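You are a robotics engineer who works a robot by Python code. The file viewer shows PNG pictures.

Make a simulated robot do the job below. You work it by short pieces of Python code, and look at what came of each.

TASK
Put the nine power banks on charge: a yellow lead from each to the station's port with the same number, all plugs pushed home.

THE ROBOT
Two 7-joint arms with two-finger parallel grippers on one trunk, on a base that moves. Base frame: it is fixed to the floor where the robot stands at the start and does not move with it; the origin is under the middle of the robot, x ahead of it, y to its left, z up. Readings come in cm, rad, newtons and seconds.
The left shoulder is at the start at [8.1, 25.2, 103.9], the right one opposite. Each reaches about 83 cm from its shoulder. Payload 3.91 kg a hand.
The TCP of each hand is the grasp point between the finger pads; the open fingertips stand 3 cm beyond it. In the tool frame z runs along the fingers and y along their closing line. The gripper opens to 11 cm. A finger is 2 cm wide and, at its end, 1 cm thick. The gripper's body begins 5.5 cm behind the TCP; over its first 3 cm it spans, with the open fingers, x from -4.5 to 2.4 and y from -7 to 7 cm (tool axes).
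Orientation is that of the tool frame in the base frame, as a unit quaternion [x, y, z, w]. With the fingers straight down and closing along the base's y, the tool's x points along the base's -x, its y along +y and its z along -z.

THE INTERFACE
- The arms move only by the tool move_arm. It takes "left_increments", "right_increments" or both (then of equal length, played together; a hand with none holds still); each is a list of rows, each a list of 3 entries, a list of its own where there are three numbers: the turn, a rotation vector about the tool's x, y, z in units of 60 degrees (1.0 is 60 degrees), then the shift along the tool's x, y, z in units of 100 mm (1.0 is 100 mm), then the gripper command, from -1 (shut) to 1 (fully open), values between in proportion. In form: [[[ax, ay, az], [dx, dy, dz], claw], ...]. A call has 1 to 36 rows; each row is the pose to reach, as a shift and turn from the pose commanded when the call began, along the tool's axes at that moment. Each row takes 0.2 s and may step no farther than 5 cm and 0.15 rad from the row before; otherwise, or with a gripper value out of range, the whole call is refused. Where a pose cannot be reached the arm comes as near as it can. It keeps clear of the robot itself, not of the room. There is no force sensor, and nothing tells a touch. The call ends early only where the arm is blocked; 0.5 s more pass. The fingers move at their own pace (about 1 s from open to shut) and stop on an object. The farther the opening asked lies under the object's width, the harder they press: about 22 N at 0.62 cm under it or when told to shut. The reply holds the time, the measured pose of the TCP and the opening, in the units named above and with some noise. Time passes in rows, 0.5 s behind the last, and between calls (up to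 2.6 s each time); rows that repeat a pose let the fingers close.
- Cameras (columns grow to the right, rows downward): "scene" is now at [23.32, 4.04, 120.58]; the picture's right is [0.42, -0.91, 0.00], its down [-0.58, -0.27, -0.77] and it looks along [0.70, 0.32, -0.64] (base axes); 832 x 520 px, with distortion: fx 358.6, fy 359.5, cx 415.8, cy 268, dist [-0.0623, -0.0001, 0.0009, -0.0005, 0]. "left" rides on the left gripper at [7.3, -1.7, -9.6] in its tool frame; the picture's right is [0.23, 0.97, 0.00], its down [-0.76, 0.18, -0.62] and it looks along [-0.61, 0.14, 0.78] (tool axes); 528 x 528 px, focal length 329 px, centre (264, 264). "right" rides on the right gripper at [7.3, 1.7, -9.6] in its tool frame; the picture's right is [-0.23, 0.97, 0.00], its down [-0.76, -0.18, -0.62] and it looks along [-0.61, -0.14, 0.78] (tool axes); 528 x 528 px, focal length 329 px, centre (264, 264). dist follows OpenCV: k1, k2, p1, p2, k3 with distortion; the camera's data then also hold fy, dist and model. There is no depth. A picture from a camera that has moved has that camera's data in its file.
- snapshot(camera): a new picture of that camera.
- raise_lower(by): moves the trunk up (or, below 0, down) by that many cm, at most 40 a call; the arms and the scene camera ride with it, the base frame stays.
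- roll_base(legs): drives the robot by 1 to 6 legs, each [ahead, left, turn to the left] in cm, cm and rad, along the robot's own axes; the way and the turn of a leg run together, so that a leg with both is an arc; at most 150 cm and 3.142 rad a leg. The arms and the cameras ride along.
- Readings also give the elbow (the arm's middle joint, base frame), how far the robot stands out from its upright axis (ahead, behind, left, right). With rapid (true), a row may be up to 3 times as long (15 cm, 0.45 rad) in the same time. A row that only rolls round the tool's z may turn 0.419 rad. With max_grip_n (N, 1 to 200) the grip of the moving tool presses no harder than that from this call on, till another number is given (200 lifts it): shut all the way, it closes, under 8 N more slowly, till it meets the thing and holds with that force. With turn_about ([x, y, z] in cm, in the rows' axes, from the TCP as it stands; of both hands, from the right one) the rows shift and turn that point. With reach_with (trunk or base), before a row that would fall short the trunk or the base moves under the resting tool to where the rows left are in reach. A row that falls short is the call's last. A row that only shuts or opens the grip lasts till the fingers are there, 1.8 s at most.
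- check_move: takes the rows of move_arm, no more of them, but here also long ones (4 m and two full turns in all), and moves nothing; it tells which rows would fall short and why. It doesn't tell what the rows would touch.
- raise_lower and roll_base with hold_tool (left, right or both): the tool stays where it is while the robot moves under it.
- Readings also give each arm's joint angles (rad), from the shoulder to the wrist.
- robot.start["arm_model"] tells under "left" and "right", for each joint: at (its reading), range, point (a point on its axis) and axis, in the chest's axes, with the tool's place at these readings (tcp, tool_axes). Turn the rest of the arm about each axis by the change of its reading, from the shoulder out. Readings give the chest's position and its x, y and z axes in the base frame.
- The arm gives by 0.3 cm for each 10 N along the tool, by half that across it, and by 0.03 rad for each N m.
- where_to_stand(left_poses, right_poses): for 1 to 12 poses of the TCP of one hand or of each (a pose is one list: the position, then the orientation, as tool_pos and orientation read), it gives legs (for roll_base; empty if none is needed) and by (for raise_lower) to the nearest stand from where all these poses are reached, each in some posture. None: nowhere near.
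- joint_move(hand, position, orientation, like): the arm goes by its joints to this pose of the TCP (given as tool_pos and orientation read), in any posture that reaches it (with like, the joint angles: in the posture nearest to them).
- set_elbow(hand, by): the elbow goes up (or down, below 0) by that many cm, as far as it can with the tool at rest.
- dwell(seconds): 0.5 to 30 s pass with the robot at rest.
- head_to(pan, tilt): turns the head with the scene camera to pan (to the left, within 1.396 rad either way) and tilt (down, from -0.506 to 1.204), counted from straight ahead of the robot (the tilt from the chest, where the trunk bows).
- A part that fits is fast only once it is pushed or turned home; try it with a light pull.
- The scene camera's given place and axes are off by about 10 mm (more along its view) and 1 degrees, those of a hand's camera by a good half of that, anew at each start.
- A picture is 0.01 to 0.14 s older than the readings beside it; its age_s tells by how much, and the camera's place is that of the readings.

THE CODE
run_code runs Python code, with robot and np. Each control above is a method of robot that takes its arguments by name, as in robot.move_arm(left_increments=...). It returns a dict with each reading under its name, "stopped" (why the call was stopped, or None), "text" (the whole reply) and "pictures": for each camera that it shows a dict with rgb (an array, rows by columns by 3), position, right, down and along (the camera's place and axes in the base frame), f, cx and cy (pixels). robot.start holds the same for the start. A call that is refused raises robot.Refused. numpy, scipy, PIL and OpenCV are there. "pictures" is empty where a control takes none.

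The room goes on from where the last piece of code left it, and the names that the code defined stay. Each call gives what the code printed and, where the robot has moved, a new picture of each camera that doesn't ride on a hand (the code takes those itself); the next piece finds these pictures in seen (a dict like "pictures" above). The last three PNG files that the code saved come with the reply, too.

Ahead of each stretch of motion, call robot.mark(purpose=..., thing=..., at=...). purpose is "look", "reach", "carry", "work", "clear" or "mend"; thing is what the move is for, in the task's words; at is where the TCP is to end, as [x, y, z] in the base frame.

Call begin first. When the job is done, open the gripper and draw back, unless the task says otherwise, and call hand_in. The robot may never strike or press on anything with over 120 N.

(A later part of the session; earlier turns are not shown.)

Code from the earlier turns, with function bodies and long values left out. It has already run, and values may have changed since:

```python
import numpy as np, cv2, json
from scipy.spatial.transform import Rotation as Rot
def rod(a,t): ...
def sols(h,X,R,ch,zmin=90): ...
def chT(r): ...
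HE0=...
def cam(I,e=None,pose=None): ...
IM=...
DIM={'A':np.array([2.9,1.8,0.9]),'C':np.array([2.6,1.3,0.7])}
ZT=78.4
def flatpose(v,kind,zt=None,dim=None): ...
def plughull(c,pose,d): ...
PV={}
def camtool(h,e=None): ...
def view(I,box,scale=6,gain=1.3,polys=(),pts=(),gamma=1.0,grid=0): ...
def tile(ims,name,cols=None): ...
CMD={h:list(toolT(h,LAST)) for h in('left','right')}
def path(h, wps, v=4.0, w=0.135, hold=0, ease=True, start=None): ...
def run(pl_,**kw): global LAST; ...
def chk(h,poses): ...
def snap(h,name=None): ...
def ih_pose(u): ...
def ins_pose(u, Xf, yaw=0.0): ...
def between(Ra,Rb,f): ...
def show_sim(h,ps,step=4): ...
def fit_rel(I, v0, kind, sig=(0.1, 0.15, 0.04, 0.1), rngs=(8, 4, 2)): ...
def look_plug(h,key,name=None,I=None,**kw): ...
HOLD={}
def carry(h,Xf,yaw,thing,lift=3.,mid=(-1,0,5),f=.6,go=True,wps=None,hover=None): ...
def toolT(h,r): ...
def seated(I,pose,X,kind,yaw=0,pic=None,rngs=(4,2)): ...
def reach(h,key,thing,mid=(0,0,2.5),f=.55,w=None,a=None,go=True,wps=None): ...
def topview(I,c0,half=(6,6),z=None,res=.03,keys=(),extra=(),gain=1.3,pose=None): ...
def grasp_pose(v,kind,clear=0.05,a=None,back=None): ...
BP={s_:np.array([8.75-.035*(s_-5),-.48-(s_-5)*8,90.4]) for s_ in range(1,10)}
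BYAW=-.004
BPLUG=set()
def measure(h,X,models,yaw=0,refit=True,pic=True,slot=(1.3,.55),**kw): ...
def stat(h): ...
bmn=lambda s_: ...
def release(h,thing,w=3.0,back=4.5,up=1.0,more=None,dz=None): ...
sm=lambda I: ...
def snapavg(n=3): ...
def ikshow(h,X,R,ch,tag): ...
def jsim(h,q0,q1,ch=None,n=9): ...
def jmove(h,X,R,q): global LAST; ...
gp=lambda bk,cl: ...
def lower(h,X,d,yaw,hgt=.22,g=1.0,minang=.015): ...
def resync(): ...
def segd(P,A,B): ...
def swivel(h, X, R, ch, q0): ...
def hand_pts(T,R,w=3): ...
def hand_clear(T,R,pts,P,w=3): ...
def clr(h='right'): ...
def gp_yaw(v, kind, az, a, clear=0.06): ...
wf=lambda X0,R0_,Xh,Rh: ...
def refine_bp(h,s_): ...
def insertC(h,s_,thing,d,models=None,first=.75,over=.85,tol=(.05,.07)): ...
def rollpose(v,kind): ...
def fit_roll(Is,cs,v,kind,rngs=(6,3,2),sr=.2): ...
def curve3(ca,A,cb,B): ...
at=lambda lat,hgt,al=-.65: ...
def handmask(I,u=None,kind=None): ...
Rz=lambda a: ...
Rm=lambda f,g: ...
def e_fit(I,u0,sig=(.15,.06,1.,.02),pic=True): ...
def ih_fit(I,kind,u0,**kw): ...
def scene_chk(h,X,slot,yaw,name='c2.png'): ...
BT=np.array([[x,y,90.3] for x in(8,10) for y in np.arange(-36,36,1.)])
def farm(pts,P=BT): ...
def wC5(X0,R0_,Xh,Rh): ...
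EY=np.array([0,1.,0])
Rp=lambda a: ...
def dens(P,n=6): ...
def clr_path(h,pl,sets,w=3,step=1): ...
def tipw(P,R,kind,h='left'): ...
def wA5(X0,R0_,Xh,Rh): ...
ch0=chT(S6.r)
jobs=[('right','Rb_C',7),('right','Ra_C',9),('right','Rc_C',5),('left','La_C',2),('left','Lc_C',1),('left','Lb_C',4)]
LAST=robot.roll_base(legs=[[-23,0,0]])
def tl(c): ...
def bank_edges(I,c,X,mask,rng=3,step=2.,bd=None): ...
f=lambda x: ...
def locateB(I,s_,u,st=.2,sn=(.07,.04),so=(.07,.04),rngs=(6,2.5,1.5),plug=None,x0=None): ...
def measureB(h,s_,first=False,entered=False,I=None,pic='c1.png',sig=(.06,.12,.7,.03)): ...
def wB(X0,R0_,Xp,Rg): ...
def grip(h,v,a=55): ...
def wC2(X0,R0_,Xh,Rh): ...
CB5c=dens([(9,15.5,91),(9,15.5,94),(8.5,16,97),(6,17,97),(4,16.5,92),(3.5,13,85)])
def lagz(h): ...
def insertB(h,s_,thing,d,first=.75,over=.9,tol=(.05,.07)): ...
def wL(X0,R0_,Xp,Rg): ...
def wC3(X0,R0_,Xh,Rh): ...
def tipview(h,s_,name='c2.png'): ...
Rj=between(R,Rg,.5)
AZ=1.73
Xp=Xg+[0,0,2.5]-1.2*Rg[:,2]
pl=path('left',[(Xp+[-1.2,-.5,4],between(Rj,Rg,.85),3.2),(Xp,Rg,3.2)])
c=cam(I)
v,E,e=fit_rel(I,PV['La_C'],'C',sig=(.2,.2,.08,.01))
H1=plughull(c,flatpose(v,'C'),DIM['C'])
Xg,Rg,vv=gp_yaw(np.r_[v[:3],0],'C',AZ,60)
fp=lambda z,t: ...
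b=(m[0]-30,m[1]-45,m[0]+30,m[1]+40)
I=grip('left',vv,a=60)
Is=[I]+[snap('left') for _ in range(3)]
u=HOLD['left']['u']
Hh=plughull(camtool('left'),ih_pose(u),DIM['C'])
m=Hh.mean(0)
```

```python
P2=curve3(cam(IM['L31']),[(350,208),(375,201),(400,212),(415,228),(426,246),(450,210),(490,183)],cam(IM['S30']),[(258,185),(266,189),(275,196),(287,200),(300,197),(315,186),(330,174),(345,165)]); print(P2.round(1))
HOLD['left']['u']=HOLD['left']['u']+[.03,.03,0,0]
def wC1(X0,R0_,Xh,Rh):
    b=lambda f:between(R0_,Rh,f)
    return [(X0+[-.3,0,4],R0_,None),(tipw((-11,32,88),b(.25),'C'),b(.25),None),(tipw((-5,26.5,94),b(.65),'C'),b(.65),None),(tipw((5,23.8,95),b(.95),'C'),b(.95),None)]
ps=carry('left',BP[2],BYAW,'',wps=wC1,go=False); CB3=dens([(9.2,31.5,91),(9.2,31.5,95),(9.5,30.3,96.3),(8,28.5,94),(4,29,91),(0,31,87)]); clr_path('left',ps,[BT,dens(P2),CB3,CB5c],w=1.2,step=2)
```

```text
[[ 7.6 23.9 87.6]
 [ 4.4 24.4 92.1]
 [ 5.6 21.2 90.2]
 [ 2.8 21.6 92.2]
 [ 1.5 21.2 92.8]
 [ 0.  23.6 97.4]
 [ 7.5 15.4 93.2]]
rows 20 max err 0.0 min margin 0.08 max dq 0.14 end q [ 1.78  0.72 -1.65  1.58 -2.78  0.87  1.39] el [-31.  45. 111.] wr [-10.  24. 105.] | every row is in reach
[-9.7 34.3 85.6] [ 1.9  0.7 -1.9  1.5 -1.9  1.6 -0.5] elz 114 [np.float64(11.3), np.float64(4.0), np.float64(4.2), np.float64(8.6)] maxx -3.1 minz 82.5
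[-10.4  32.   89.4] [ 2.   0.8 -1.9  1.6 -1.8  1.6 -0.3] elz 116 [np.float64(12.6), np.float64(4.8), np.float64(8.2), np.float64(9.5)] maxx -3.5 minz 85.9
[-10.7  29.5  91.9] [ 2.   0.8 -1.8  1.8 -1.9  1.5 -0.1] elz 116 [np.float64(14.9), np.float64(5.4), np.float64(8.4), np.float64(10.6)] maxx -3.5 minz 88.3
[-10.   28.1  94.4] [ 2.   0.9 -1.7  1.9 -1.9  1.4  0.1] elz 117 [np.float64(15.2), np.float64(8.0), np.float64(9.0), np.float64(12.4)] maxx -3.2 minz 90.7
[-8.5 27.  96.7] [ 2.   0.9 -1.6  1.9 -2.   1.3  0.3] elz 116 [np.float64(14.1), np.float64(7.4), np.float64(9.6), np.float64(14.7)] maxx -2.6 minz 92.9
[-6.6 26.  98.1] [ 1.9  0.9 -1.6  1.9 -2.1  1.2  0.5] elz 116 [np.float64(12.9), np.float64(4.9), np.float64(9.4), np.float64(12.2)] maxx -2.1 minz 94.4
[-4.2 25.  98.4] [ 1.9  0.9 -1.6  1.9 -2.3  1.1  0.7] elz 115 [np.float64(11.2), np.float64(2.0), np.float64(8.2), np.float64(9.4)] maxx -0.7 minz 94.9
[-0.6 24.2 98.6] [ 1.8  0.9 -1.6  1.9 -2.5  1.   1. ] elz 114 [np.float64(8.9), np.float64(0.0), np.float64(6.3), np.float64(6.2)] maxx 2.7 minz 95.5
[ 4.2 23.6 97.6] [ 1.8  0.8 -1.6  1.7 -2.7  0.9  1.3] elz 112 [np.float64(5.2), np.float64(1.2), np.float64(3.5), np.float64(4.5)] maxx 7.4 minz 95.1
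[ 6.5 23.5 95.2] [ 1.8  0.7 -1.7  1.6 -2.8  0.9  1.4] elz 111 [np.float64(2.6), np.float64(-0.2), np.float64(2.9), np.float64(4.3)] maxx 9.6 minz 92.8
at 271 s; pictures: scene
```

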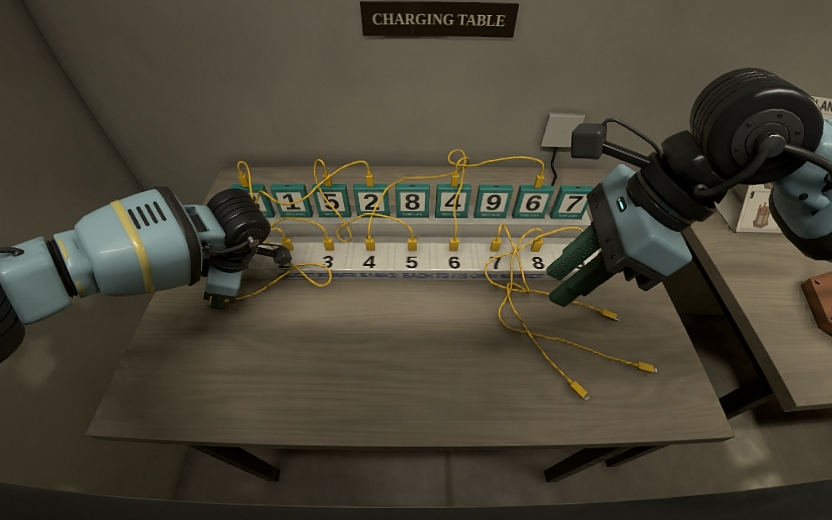

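```python
Xh,Rh=ps[-1][0],ps[-1][1]
for rot in(0,-.05,-.1):
    Rr=rod(EY,rot)@Rh; print(rot,chk('left',ps+[(Xh-[0,0,1.5],Rr,0),(Xh-[0,0,3.2],Rr,0),(Xh-[0,0,2.2]-4*Rh[:,2],Rr,0)]))
for q,pts in sorted(swivel('left',Xh-[0,0,2.3],Rh,chT(LAST),[1.8,.7,-1.7,1.6,-2.8,.9,1.4]),key=lambda a:a[1][3][2])[::2]: print(q.round(2),pts[3].round(0))
```

```text
0 every row is in reach
-0.05 left hand would fall short: row 21, 22, 23 (row 21: joint 5 at its end (1 is at the shoulder); short by 0.5 cm and 0.017 rad; another posture of the arm reaches the last pose; with reach_with the robot looks for a place from which the rows are in reach)
-0.1 left hand would fall short: row 21, 22, 23 (row 21: joint 5 at its end (1 is at the shoulder); short by 1.0 cm and 0.07 rad; another posture of the arm reaches the last pose; with reach_with the robot looks for a place from which the rows are in reach)
[ 1.75  0.71 -1.67  1.55 -2.83  0.84  1.44] [-31.  44. 110.]
[ 1.81  0.7  -1.75  1.55 -2.83  0.83  1.5 ] [-31.  44. 112.]
[ 1.92  0.68 -1.92  1.55 -2.82  0.8   1.62] [-30.  44. 114.]
[ 2.02  0.64 -2.09  1.55 -2.82  0.77  1.75] [-29.  43. 117.]
[ 2.12  0.59 -2.24  1.55 -2.83  0.74  1.89] [-29.  42. 119.]
at 271 s; pictures: scene
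```

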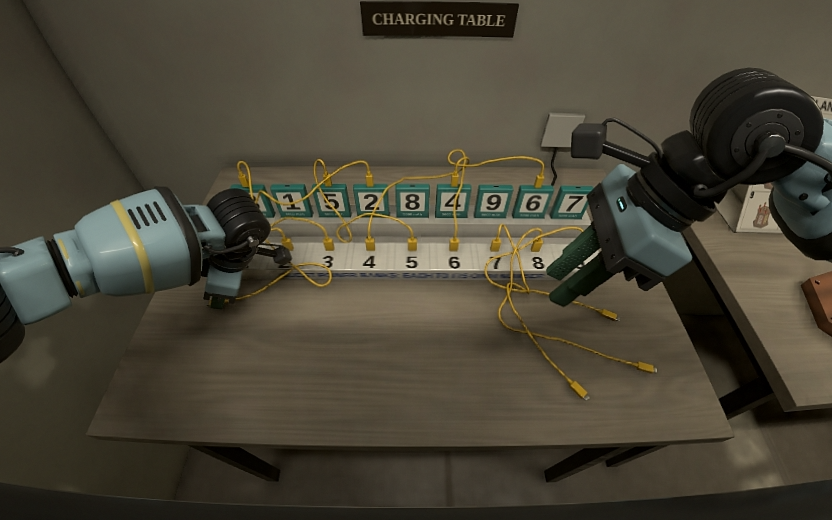

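```python
ch=chT(LAST); cho=(ch0[0]+[-2.8,0,0],ch0[1]); print(ch[0],cho[0])
for f_ in(.5,.75,1.):
    c_=(ch[0]*(1-f_)+cho[0]*f_,between(ch[1],cho[1],f_)); print('lower',12*f_)
    for h,k,s_ in jobs[:4]:
        o=[]
        for X,R in(grasp_pose(PV[k],'C',a=57),ins_pose(np.array([3.2,-2.25,62,0]),BP[s_],BYAW)):
            o.append(' '.join('%s%.2f(j4 %.1f j5 %.1f j6 %.1f el%d)'%('+' if q[5]>0 else '-',m_,q[3],q[4],q[5],el[2]) for m_,q,el in sols(h,X,R,c_,zmin=92) if m_>.02 and q[5]>0))
        print('  ',k,' || '.join(o))
```

```text
[-59.42   -0.171 117.73 ] [-56.416  -0.271 105.3  ]
lower 6.0
   Rb_C +0.31(j4 1.5 j5 -1.7 j6 1.7 el109) || +0.12(j4 1.7 j5 -2.7 j6 1.0 el110)
   Ra_C +0.34(j4 1.9 j5 -1.4 j6 1.7 el109) || +0.15(j4 1.7 j5 -2.7 j6 0.8 el102)
   Rc_C +0.27(j4 2.0 j5 -1.9 j6 1.7 el109) || +0.29(j4 1.4 j5 -2.6 j6 1.1 el113)
   La_C +0.31(j4 1.3 j5 -1.7 j6 1.7 el109) || +0.10(j4 1.7 j5 -2.8 j6 0.9 el107)
lower 9.0
   Rb_C +0.27(j4 1.6 j5 -1.6 j6 1.7 el108) || +0.18(j4 1.7 j5 -2.7 j6 1.1 el108)
   Ra_C +0.32(j4 1.9 j5 -1.3 j6 1.7 el108) || +0.22(j4 1.8 j5 -2.6 j6 0.9 el103)
   Rc_C +0.23(j4 2.1 j5 -1.8 j6 1.8 el108) || +0.34(j4 1.5 j5 -2.5 j6 1.1 el111)
   La_C +0.28(j4 1.4 j5 -1.6 j6 1.7 el108) || +0.17(j4 1.8 j5 -2.7 j6 1.0 el105)
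lower 12.0
   Rb_C +0.24(j4 1.6 j5 -1.6 j6 1.8 el107) || +0.23(j4 1.8 j5 -2.6 j6 1.1 el105) +0.24(j4 1.8 j5 -2.6 j6 1.1 el106)
   Ra_C +0.28(j4 2.0 j5 -1.3 j6 1.7 el107) || +0.30(j4 1.8 j5 -2.6 j6 0.9 el101)
   Rc_C +0.18(j4 2.1 j5 -1.7 j6 1.8 el106) || +0.38(j4 1.5 j5 -2.5 j6 1.2 el110)
   La_C +0.24(j4 1.5 j5 -1.6 j6 1.8 el107) || +0.24(j4 1.8 j5 -2.6 j6 1.0 el103)
at 271 s; pictures: none, as the robot has not moved
```

```python
def wC1(X0,R0_,Xh,Rh):
    b=lambda f:between(R0_,Rh,f)
    return [(X0+[-.3,0,4],R0_,None),(tipw((-11,32,88),b(.25),'C'),b(.25),None),(tipw((-5,26.5,94),b(.65),'C'),b(.65),None),(tipw((5,23.8,95.3),b(.95),'C'),b(.95),None)]
carry('left',BP[2],BYAW,'small plug of the lead for power bank 1',wps=wC1,hover=3.0)
LAST=robot.raise_lower(by=-12,hold_tool='left'); print(LAST['stopped']); stat('left'); stat('right')
I=snap('left'); tile([view(I,(0,0,528,380),2,1.3)],'c1.png')
```

```text
rows 20 max err 0.0 min margin 0.1 max dq 0.14 end q [ 1.8   0.73 -1.65  1.59 -2.76  0.88  1.38] el [-31.  45. 112.] wr [-10.  24. 106.] | every row is in reach
L t 275.6 [ 6.6  23.48 96.16] lag [ 0.08 -0.05  0.1 ] w 1.19 q [ 1.5  0.7 -1.2  1.6 -2.8  1.   1.1] elz 105
None
L t 278.1 [ 6.59 23.46 96.2 ] lag [ 0.07 -0.07  0.14] w 1.19 q [ 1.8  0.7 -1.1  1.8 -2.6  1.2  1. ] elz 97
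R t 278.1 [-22.29 -17.85  92.13] lag [ -0.16  -0.09 -11.89] w 2.82 q [ 1.6  0.9 -0.8  2.2 -1.4  1.6 -0.1] elz 96
at 278 s; pictures: scene, c1.png
```

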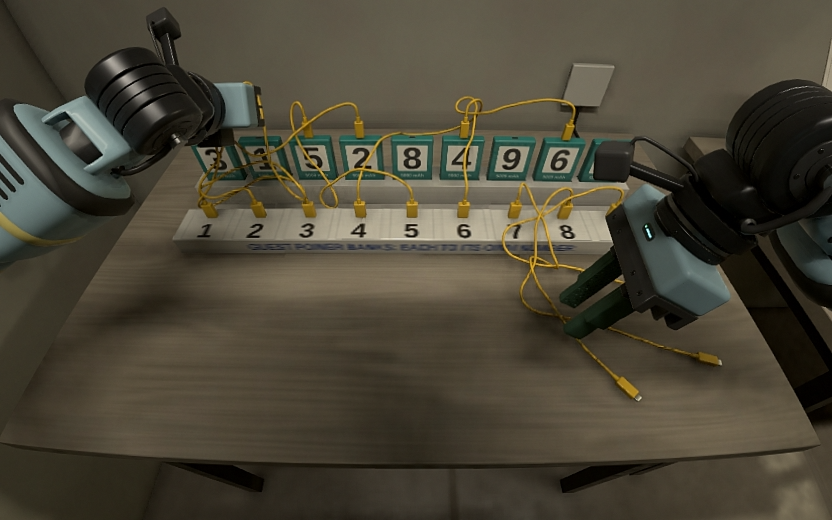

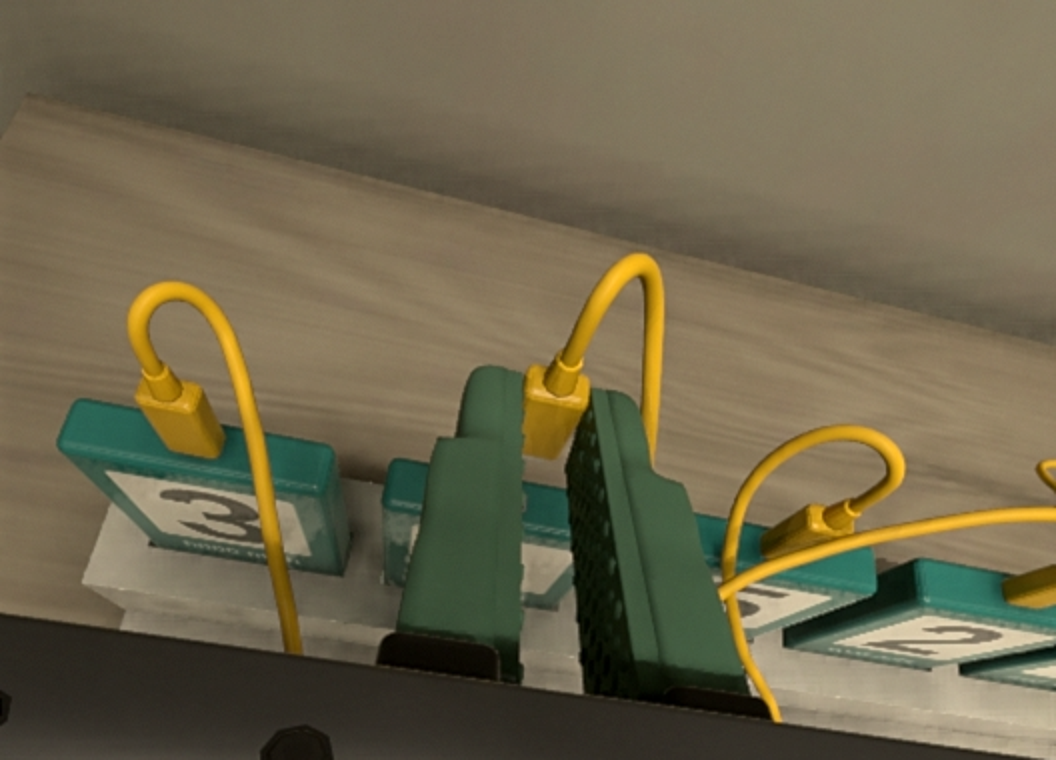

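```python
CMD['right'][0]=CMD['right'][0]+[-.08,-.04,-11.95]
d=measureB('left',2,True,I=I,sig=(.06,.09,.9,.03)); H=HOLD['left']; print(H['u'],H['u0'])
ims=[]
for s_ in(1,3):
    x,im=seated(H['Il'],H['pose'],BP[s_],'C',BYAW); print(s_,x); ims.append(im)
tile(ims,'c2.png')
```

```text
TIP-SOCKET [ 0.087 -0.038  2.661]  axis [ 0.015 -0.003] yaw 0.002 | du [ 0.05 -0.04 -0.91 -0.01] e0.20 n68 | corr [-0.13  0.02  0.21] 0.06 {1: (58, 0), 2: (24, 0), 3: (16, 0), 4: (24, 0)} offs {1: [0.01, -0.01], 2: [0.0, -0.0], 3: [0.01, 0.01], 4: [-0.01, 0.0]}
[ 3.281 -2.263 58.975 -0.014] [ 3.235 -2.219 59.888  0.   ]
1 [0.018 0.019 0.002]
3 [-0.022 -0.002  0.089]
at 278 s; pictures: c1.png, c2.png
```

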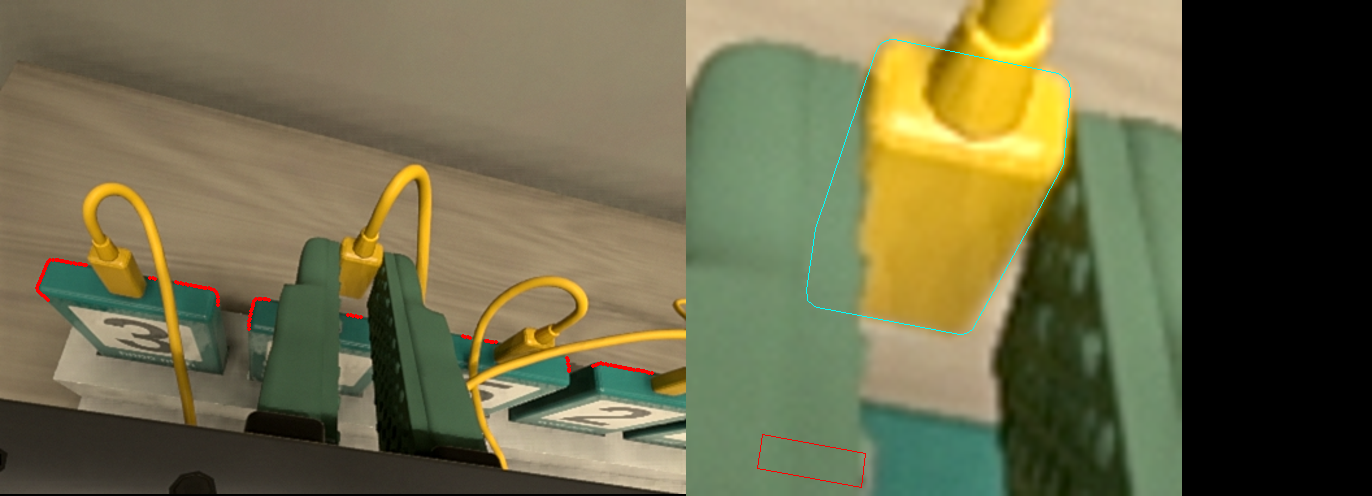

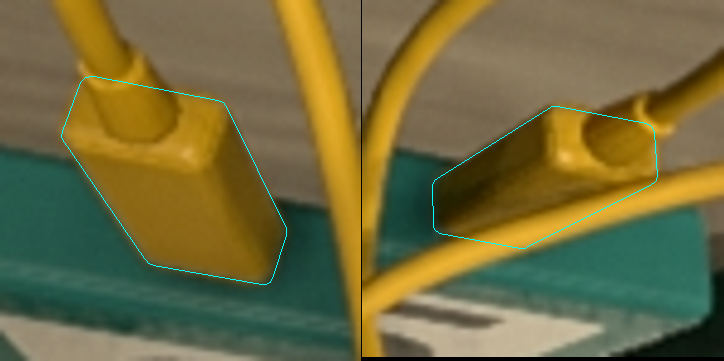

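```python
def lower_refit(h,s_,d,hgt=.25):
    H=HOLD[h]; lower(h,BP[s_],d,BYAW,hgt=hgt,g=.6); H['u0']=H['u'].copy(); return measureB(h,s_,True,sig=(.04,.08,1.,.02),pic='c3.png')
d=lower_refit('left',2,d)
if d[2]<.4: ok=insertB('left',2,'small plug of the lead for power bank 1, into power bank 1',d)
```

```text
L t 279.3 [ 6.52 23.58 93.89] lag [0.1  0.03 0.25] w 1.19 q [ 1.8  0.7 -1.1  1.8 -2.7  1.2  1. ] elz 96
  TIP-SOCKET [-0.086  0.033  0.211]  axis [-0.011 -0.004] yaw 0.002 | du [0.   0.06 1.55 0.01] e0.30 n73 | corr [-0.12 -0.02  0.08] 0.07 {1: (71, 0), 2: (22, 0), 3: (30, 0), 4: (18, 0)} offs {1: [-0.01, -0.0], 2: [0.05, 0.0], 3: [-0.01, 0.0], 4: [-0.02, -0.0]}
L t 279.6 [ 6.5  23.59 93.88] lag [0.04 0.07 0.24] w 1.19 q [ 1.8  0.7 -1.1  1.8 -2.7  1.2  1. ] elz 96
  TIP-SOCKET [-0.088  0.031  0.207]  axis [-0.011 -0.003] yaw 0.002 | du [0.01 0.06 1.57 0.01] e0.28 n72 | corr [-0.11 -0.03  0.08] 0.09 {1: (70, 0), 2: (22, 0), 3: (30, 0), 4: (18, 0)} offs {1: [0.0, 0.0], 2: [-0.0, -0.0], 3: [-0.0, 0.0], 4: [0.0, -0.0]}
L t 280.1 [ 6.59 23.46 93.76] lag [ 0.09 -0.02  0.12] w 1.19 q [ 1.8  0.7 -1.1  1.8 -2.7  1.2  1. ] elz 96
  TIP-SOCKET [-0.084 -0.07   0.203]  axis [-0.012 -0.003] yaw 0.002 | du [0.01 0.05 1.35 0.01] e0.30 n73 | corr [-0.2  -0.01  0.2 ] 0.08 {1: (63, 0), 2: (23, 0), 3: (31, 0), 4: (19, 0)} offs {1: [0.0, -0.0], 2: [-0.01, -0.0], 3: [-0.0, -0.0], 4: [0.0, 0.0]}
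L t 281.4 [ 6.61 23.41 93.47] lag [ 0.06 -0.1   0.78] w 1.19 q [ 1.7  0.7 -1.1  1.8 -2.7  1.2  1. ] elz 96
  TIP-SOCKET [-0.088 -0.053 -0.161] rel depth -0.28 axis [ 0.005 -0.003] yaw 0.002 | du [0.01 0.02 0.74 0.01] e0.23 n74 | corr [-0.17  0.04  0.08] 0.07 {1: (53, 0), 2: (24, 0), 3: (31, 0), 4: (15, 0)} offs {1: [-0.0, 0.0], 2: [0.09, -0.01], 3: [-0.0, -0.0], 4: [0.0, -0.0]}
L t 282.3 [ 6.55 23.43 92.92] lag [ 0.   -0.09  1.  ] w 1.19 q [ 1.7  0.7 -1.1  1.8 -2.7  1.2  1. ] elz 95
  TIP-SOCKET [-0.081 -0.022 -0.559] rel depth -0.66 axis [ 0.014 -0.002] yaw 0.004 | du [0.01 0.03 1.03 0.01] e0.16 n77 | corr [-0.15  0.04  0.2 ] 0.07 {1: (56, 0), 2: (25, 0), 3: (32, 0), 4: (13, 0)} offs {1: [-0.0, -0.0], 2: [0.08, -0.03], 3: [-0.0, 0.0], 4: [0.0, -0.0]}
lag 1.0
L t 283.3 [ 6.67 23.54 92.92] lag [ 0.13  0.02 -0.01] w 1.19 q [ 1.7  0.7 -1.1  1.8 -2.7  1.2  1. ] elz 96
  TIP-SOCKET [-0.093 -0.02  -0.553] rel depth -0.68 axis [-0.008 -0.004] yaw 0.002 | du [0.01 0.03 1.02 0.01] e0.16 n74 | corr [-0.25 -0.05  0.28] 0.07 {1: (52, 0), 2: (25, 0), 3: (32, 0), 4: (13, 0)} offs {1: [0.0, 0.0], 2: [0.04, -0.02], 3: [-0.0, 0.0], 4: [0.0, 0.0]}
HOME -0.559 -0.553 -0.68
at 283 s; pictures: scene, c3.png, c2.png, c1.png
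```

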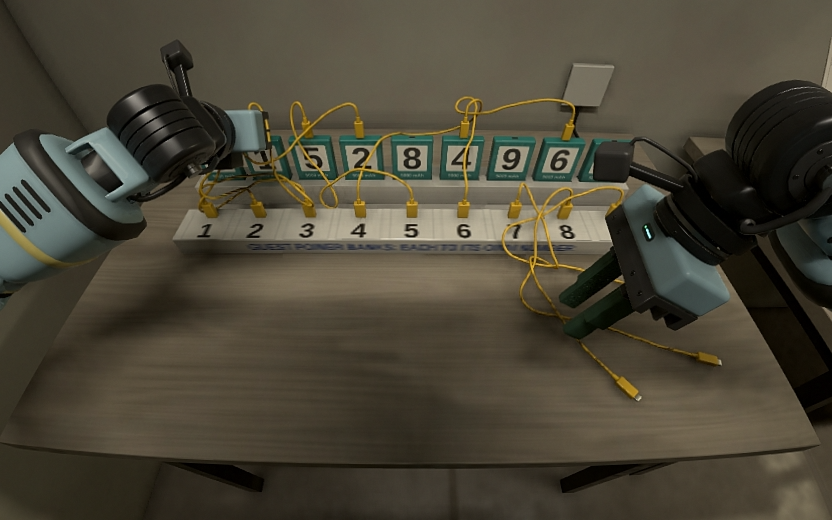

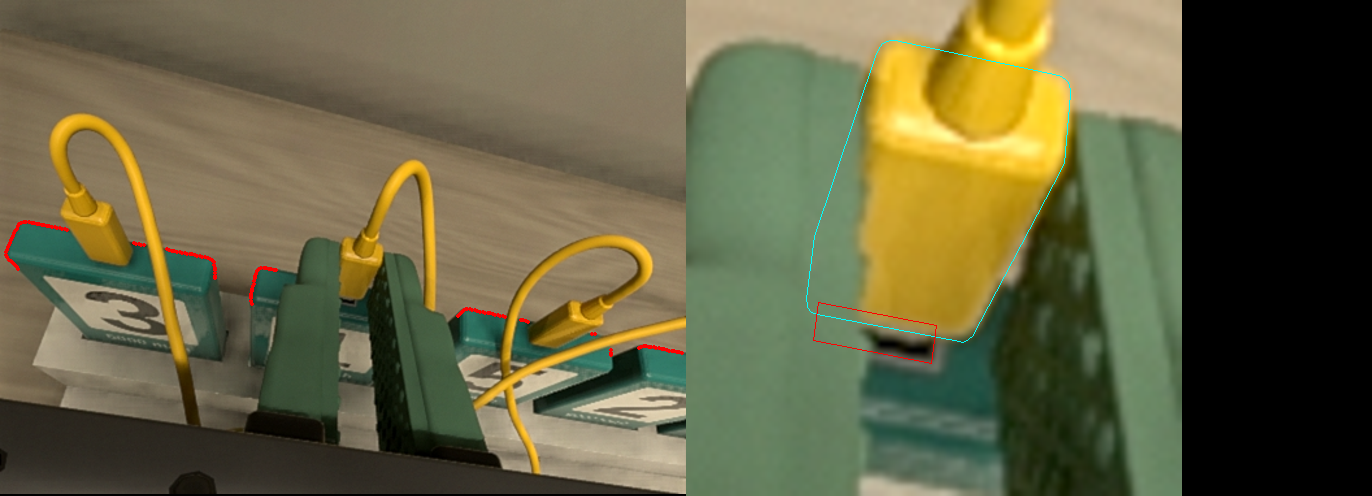

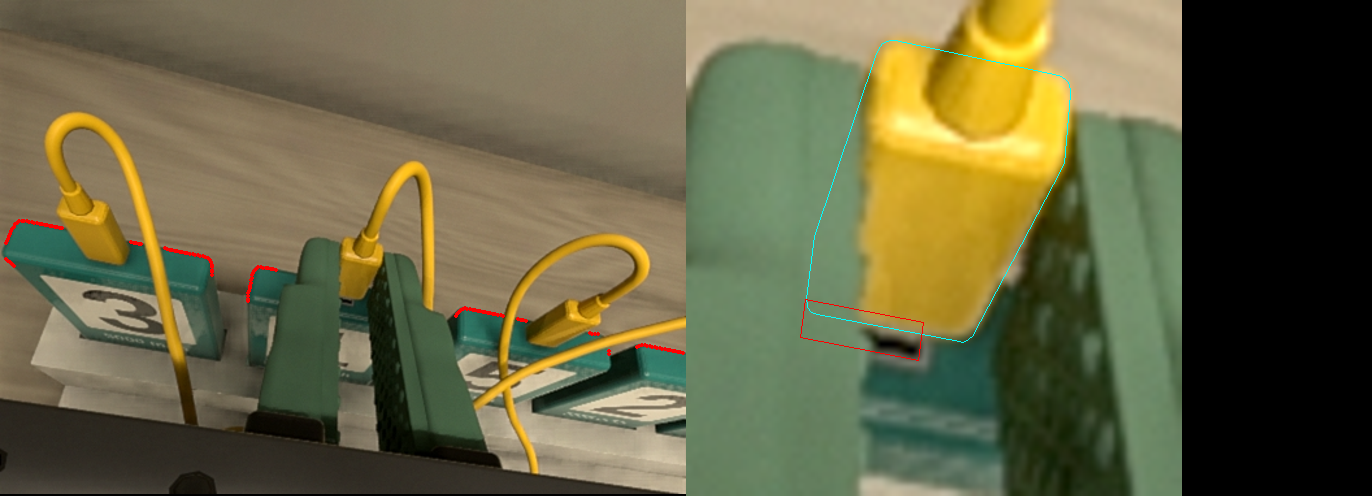

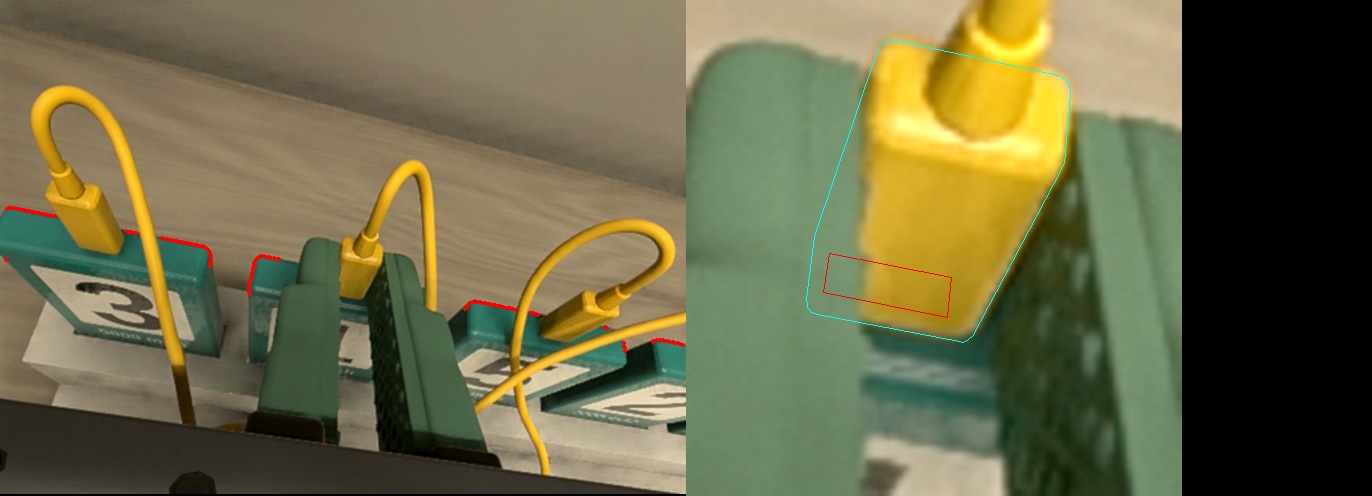

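```python
BPLUG.add(2); X,R=CMD['left']
more=[(np.array([-7.,25,101.]),rod(EY,.1)@R,2.8),(np.array([-14.,36,103.]),rod(EY,.25)@R,2.8)]
pp=path('left',[(X-2.2*R[:,2]+[0,0,.2],R,2.8),(X-4.5*R[:,2]+[0,0,1.],R,2.8)]+more,v=2.8,start=(X,R,2.8)); show_sim('left',pp)
if 'every row' in chk('left',pp):
    release('left','small plug of the lead for power bank 1',w=2.8,more=more,dz=0)
    S=snapavg(); IM['S34']=S; I=snap('left','L34'); tile([view(S,(170,80,450,250),6,1.3)],'c1.png'); tile([view(I,(0,0,528,380),2.4,1.2)],'c2.png'); tile([view(IM['R22'],(160,160,340,340),5,1.2,grid=10),view(IM['S27'],(475,215,595,335),7.5,1.3,grid=10)],'c3.png')
```

```text
rows 13 max err 0.0 min margin 0.19 max dq 0.12 end q [ 2.12  1.42 -1.12  2.29 -1.9   1.37  0.88] el [-47.  57. 106.] wr [-28.  36. 116.] | every row is in reach
L t 286.8 [-13.79  35.81 102.97] lag [ 0.21 -0.19 -0.03] w 2.8 q [ 1.8  1.4 -0.8  2.3 -1.9  1.4  0.9] elz 104
at 287 s; pictures: scene, c1.png, c2.png, c3.png
```

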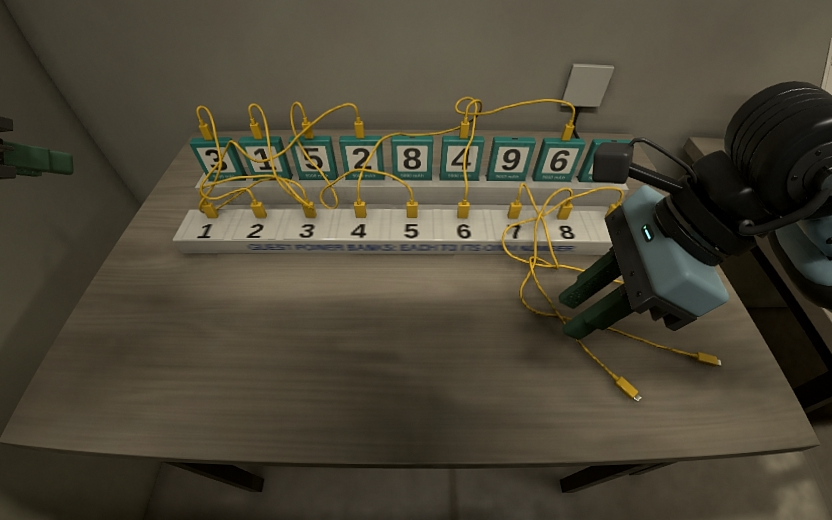

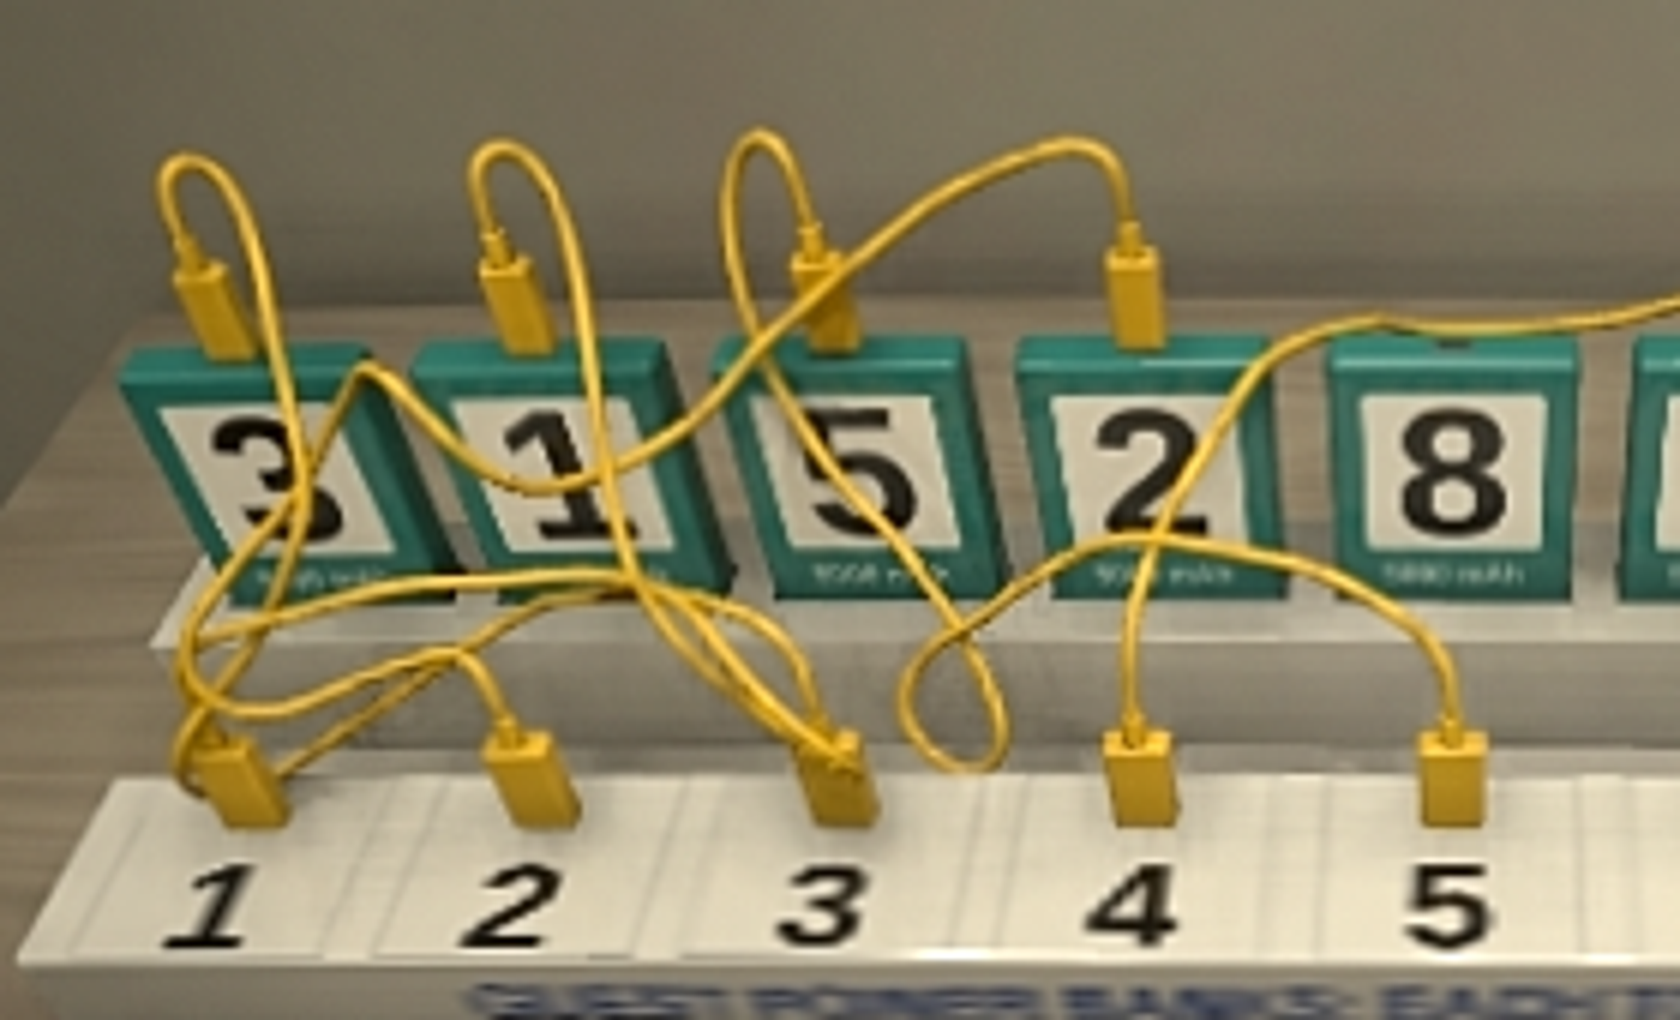

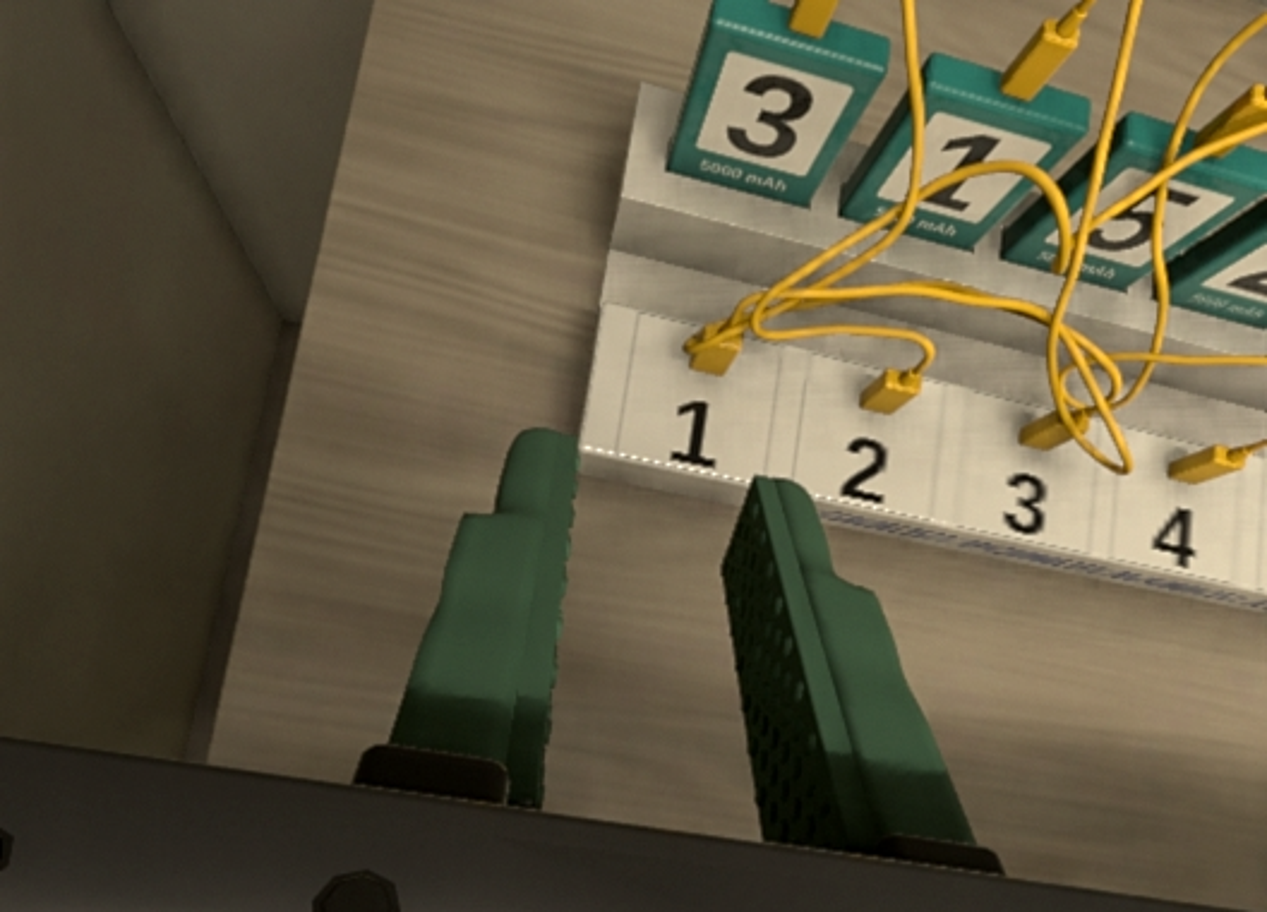

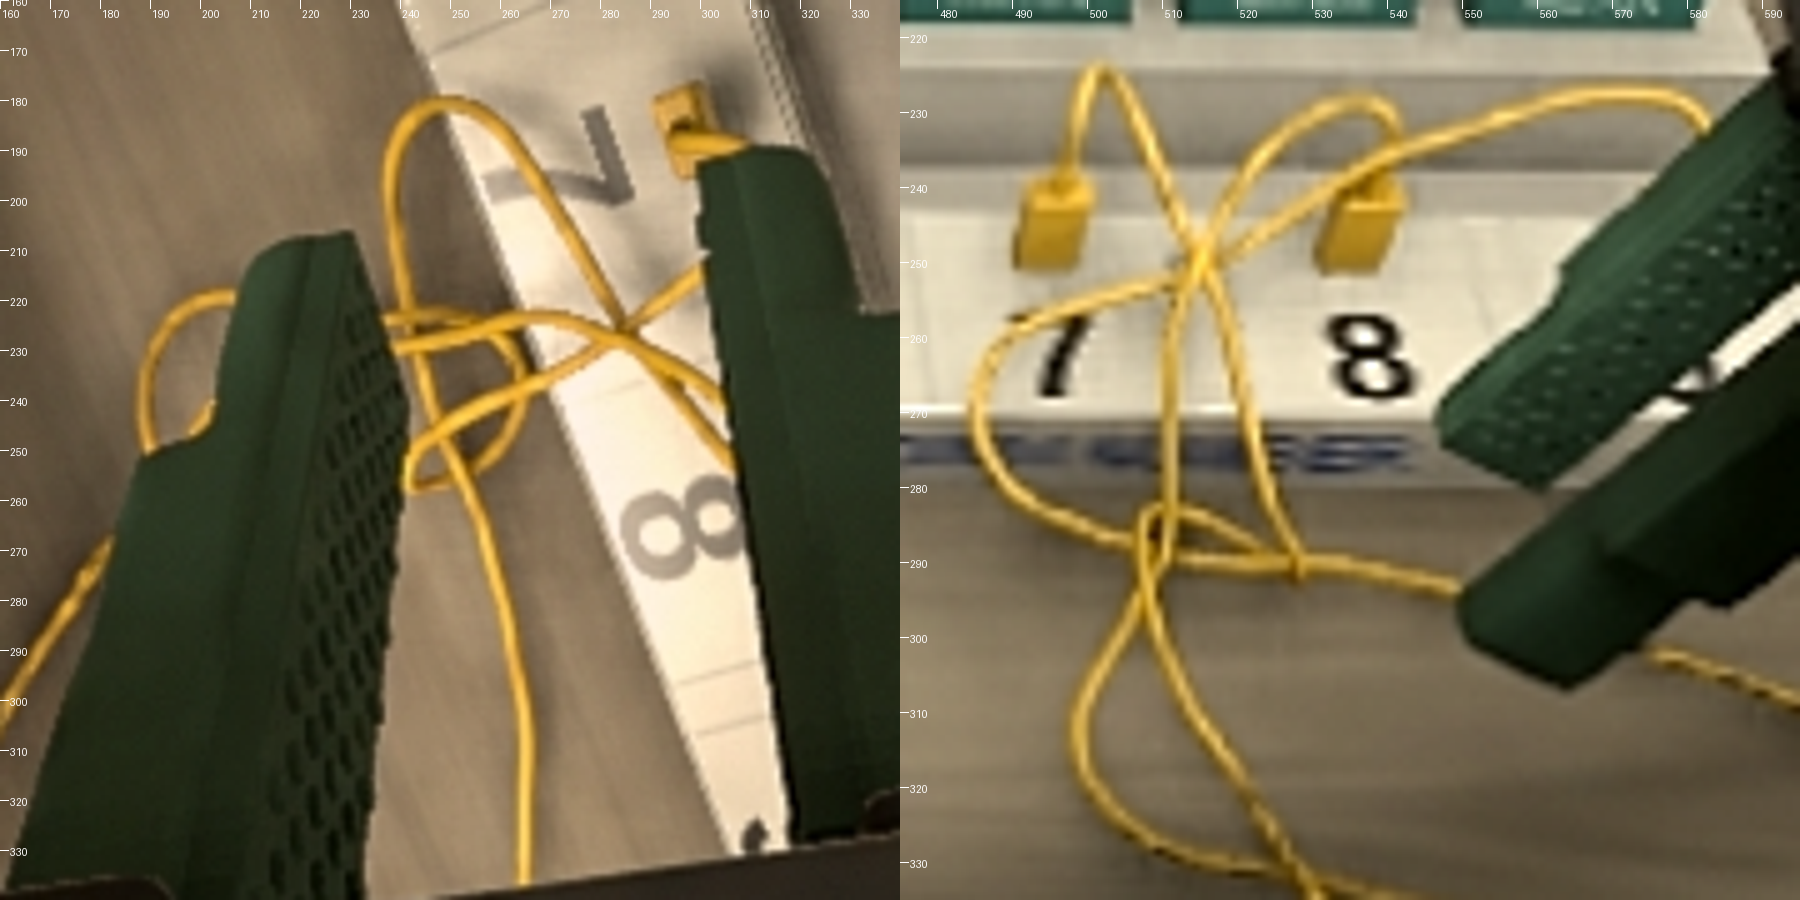

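```python
cR=cam(IM['R22']); cS=cam(IM['S27'])
P7=curve3(cR,[(300,214),(285,225),(270,234),(255,241),(243,249),(242,256)],cS,[(498,230),(502,224),(507,232),(515,250),(521,268),(526,283),(528,292)]); print(P7.round(1))
P8=curve3(cR,[(303,240),(285,227),(265,223),(240,229)],cS,[(541,233),(535,228),(525,233),(516,246),(511,260),(511,285),(507,297)]); print(P8.round(1))
for a in(55,58,61):
    Xg,Rg=grasp_pose(PV['Rb_C'],'C',a=a); print(a,(Xg+Rg@HE0['right'][0]).round(1))
CR9=dens([(.5,-32.5,84),(.7,-31,86.3),(-.5,-26,86),(-2.5,-20.5,84.3),(-5,-15.5,82.5)]); T_,R_=toolT('right',LAST); print(T_,CMD['right'][0],Rot.from_matrix(R_@CMD['right'][1].T).as_rotvec().round(4))
def w9(X0,R0_,Xp,Rg): return [(np.array([-16.,-28,92]),between(R0_,Rg,.55),2.8),(Xp+[-.7,.5,3],between(R0_,Rg,.95),2.8)]
pl=reach('right','Rb_C','',w=2.8,a=58,go=False,wps=w9); Xg,Rg=grasp_pose(PV['Rb_C'],'C',a=58); clr_path('right',pl+[(Xg,Rg,2.8)],[dens(P7),dens(P8),CR9],step=2)
```

```text
[[  0.1 -18.8  85. ]
 [ -1.7 -19.4  84.4]
 [ -3.5 -19.8  83.9]
 [ -5.2 -20.   83.9]
 [ -7.  -20.4  83.1]
 [ -8.3 -21.5  80.6]]
[[ -0.2 -21.   86.7]
 [ -1.7 -19.5  84.7]
 [ -3.7 -18.6  83.6]
 [ -5.2 -18.   87. ]]
55 [ -4.6 -25.5  84.8]
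58 [ -4.7 -25.8  85.5]
61 [ -4.9 -26.1  86.1]
[-22.227 -17.8    92.07 ] [-22.21 -17.8   92.07] [-0.001  0.001 -0.001]
rows 10 max err 0.0 min margin 0.2 max dq 0.21 end q [ 2.39  0.71 -2.05  1.61 -1.53  1.79 -0.25] el [-29. -45. 110.] wr [ -7. -26. 101.] | every row is in reach
[-21.6 -18.8  92.1] [ 1.9  1.  -1.1  2.2 -1.4  1.5 -0.1] elz 100 [np.float64(13.2), np.float64(13.5), np.float64(15.3)] maxx -15.4 minz 88.7
[-18.9 -23.4  92.1] [ 2.2  1.  -1.4  2.1 -1.3  1.6 -0.2] elz 106 [np.float64(10.9), np.float64(11.9), np.float64(14.2)] maxx -11.7 minz 88.7
[-16.1 -27.8  92. ] [ 2.4  0.9 -1.7  1.9 -1.3  1.7 -0.2] elz 110 [np.float64(11.4), np.float64(12.5), np.float64(13.2)] maxx -7.7 minz 88.7
[-13.4 -32.1  90.2] [ 2.5  0.8 -1.9  1.8 -1.4  1.8 -0.3] elz 112 [np.float64(10.8), np.float64(8.4), np.float64(10.0)] maxx -3.9 minz 87.0
[-11.4 -34.3  85.7] [ 2.4  0.7 -2.   1.6 -1.5  1.8 -0.3] elz 111 [np.float64(4.6), np.float64(3.9), np.float64(2.6)] maxx -1.1 minz 82.6
[-11.5 -35.   81.2] [ 2.3  0.7 -2.   1.6 -1.6  1.8 -0.2] elz 108 [np.float64(1.5), np.float64(2.4), np.float64(0.4)] maxx -1.1 minz 78.1
at 287 s; pictures: scene
```

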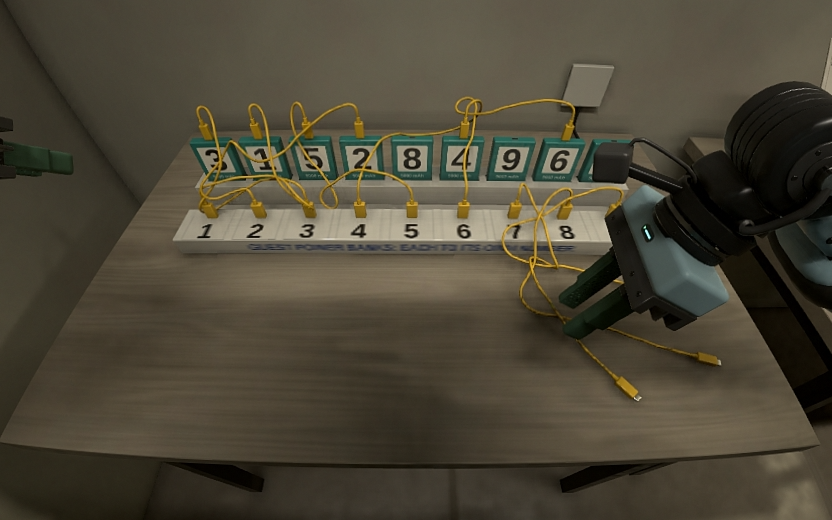

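```python
pl=reach('right','Rb_C','',w=2.8,a=57,go=False,wps=w9); Xg,Rg=grasp_pose(PV['Rb_C'],'C',a=57); t_=chk('right',pl+[(Xg,Rg,2.8)]); print(t_)
if 'every row' in t_:
    reach('right','Rb_C','small plug of the lead for power bank 9',w=2.8,a=57,wps=w9); I,v=look_plug('right','Rb_C',sig=(.15,.15,.05,.04))
```

```text
rows 10 max err 0.0 min margin 0.2 max dq 0.21 end q [ 2.4   0.7  -2.06  1.6  -1.52  1.8  -0.25] el [-28. -45. 110.] wr [ -6. -25. 101.] | every row is in reach
every row is in reach
rows 10 max err 0.0 min margin 0.2 max dq 0.21 end q [ 2.4   0.7  -2.06  1.6  -1.52  1.8  -0.25] el [-28. -45. 110.] wr [ -6. -25. 101.] | every row is in reach
R t 289.1 [-11.11 -34.42  84.66] lag [ 0.1  -0.05 -0.04] w 2.82 q [ 2.3  0.7 -2.   1.6 -1.6  1.9 -0.3] elz 108
Rb_C prior [-12.825 -37.438  -2.056] hand [-12.798 -37.434  -2.051   0.011] med 0.26 98
at 289 s; pictures: scene, c1.png
```

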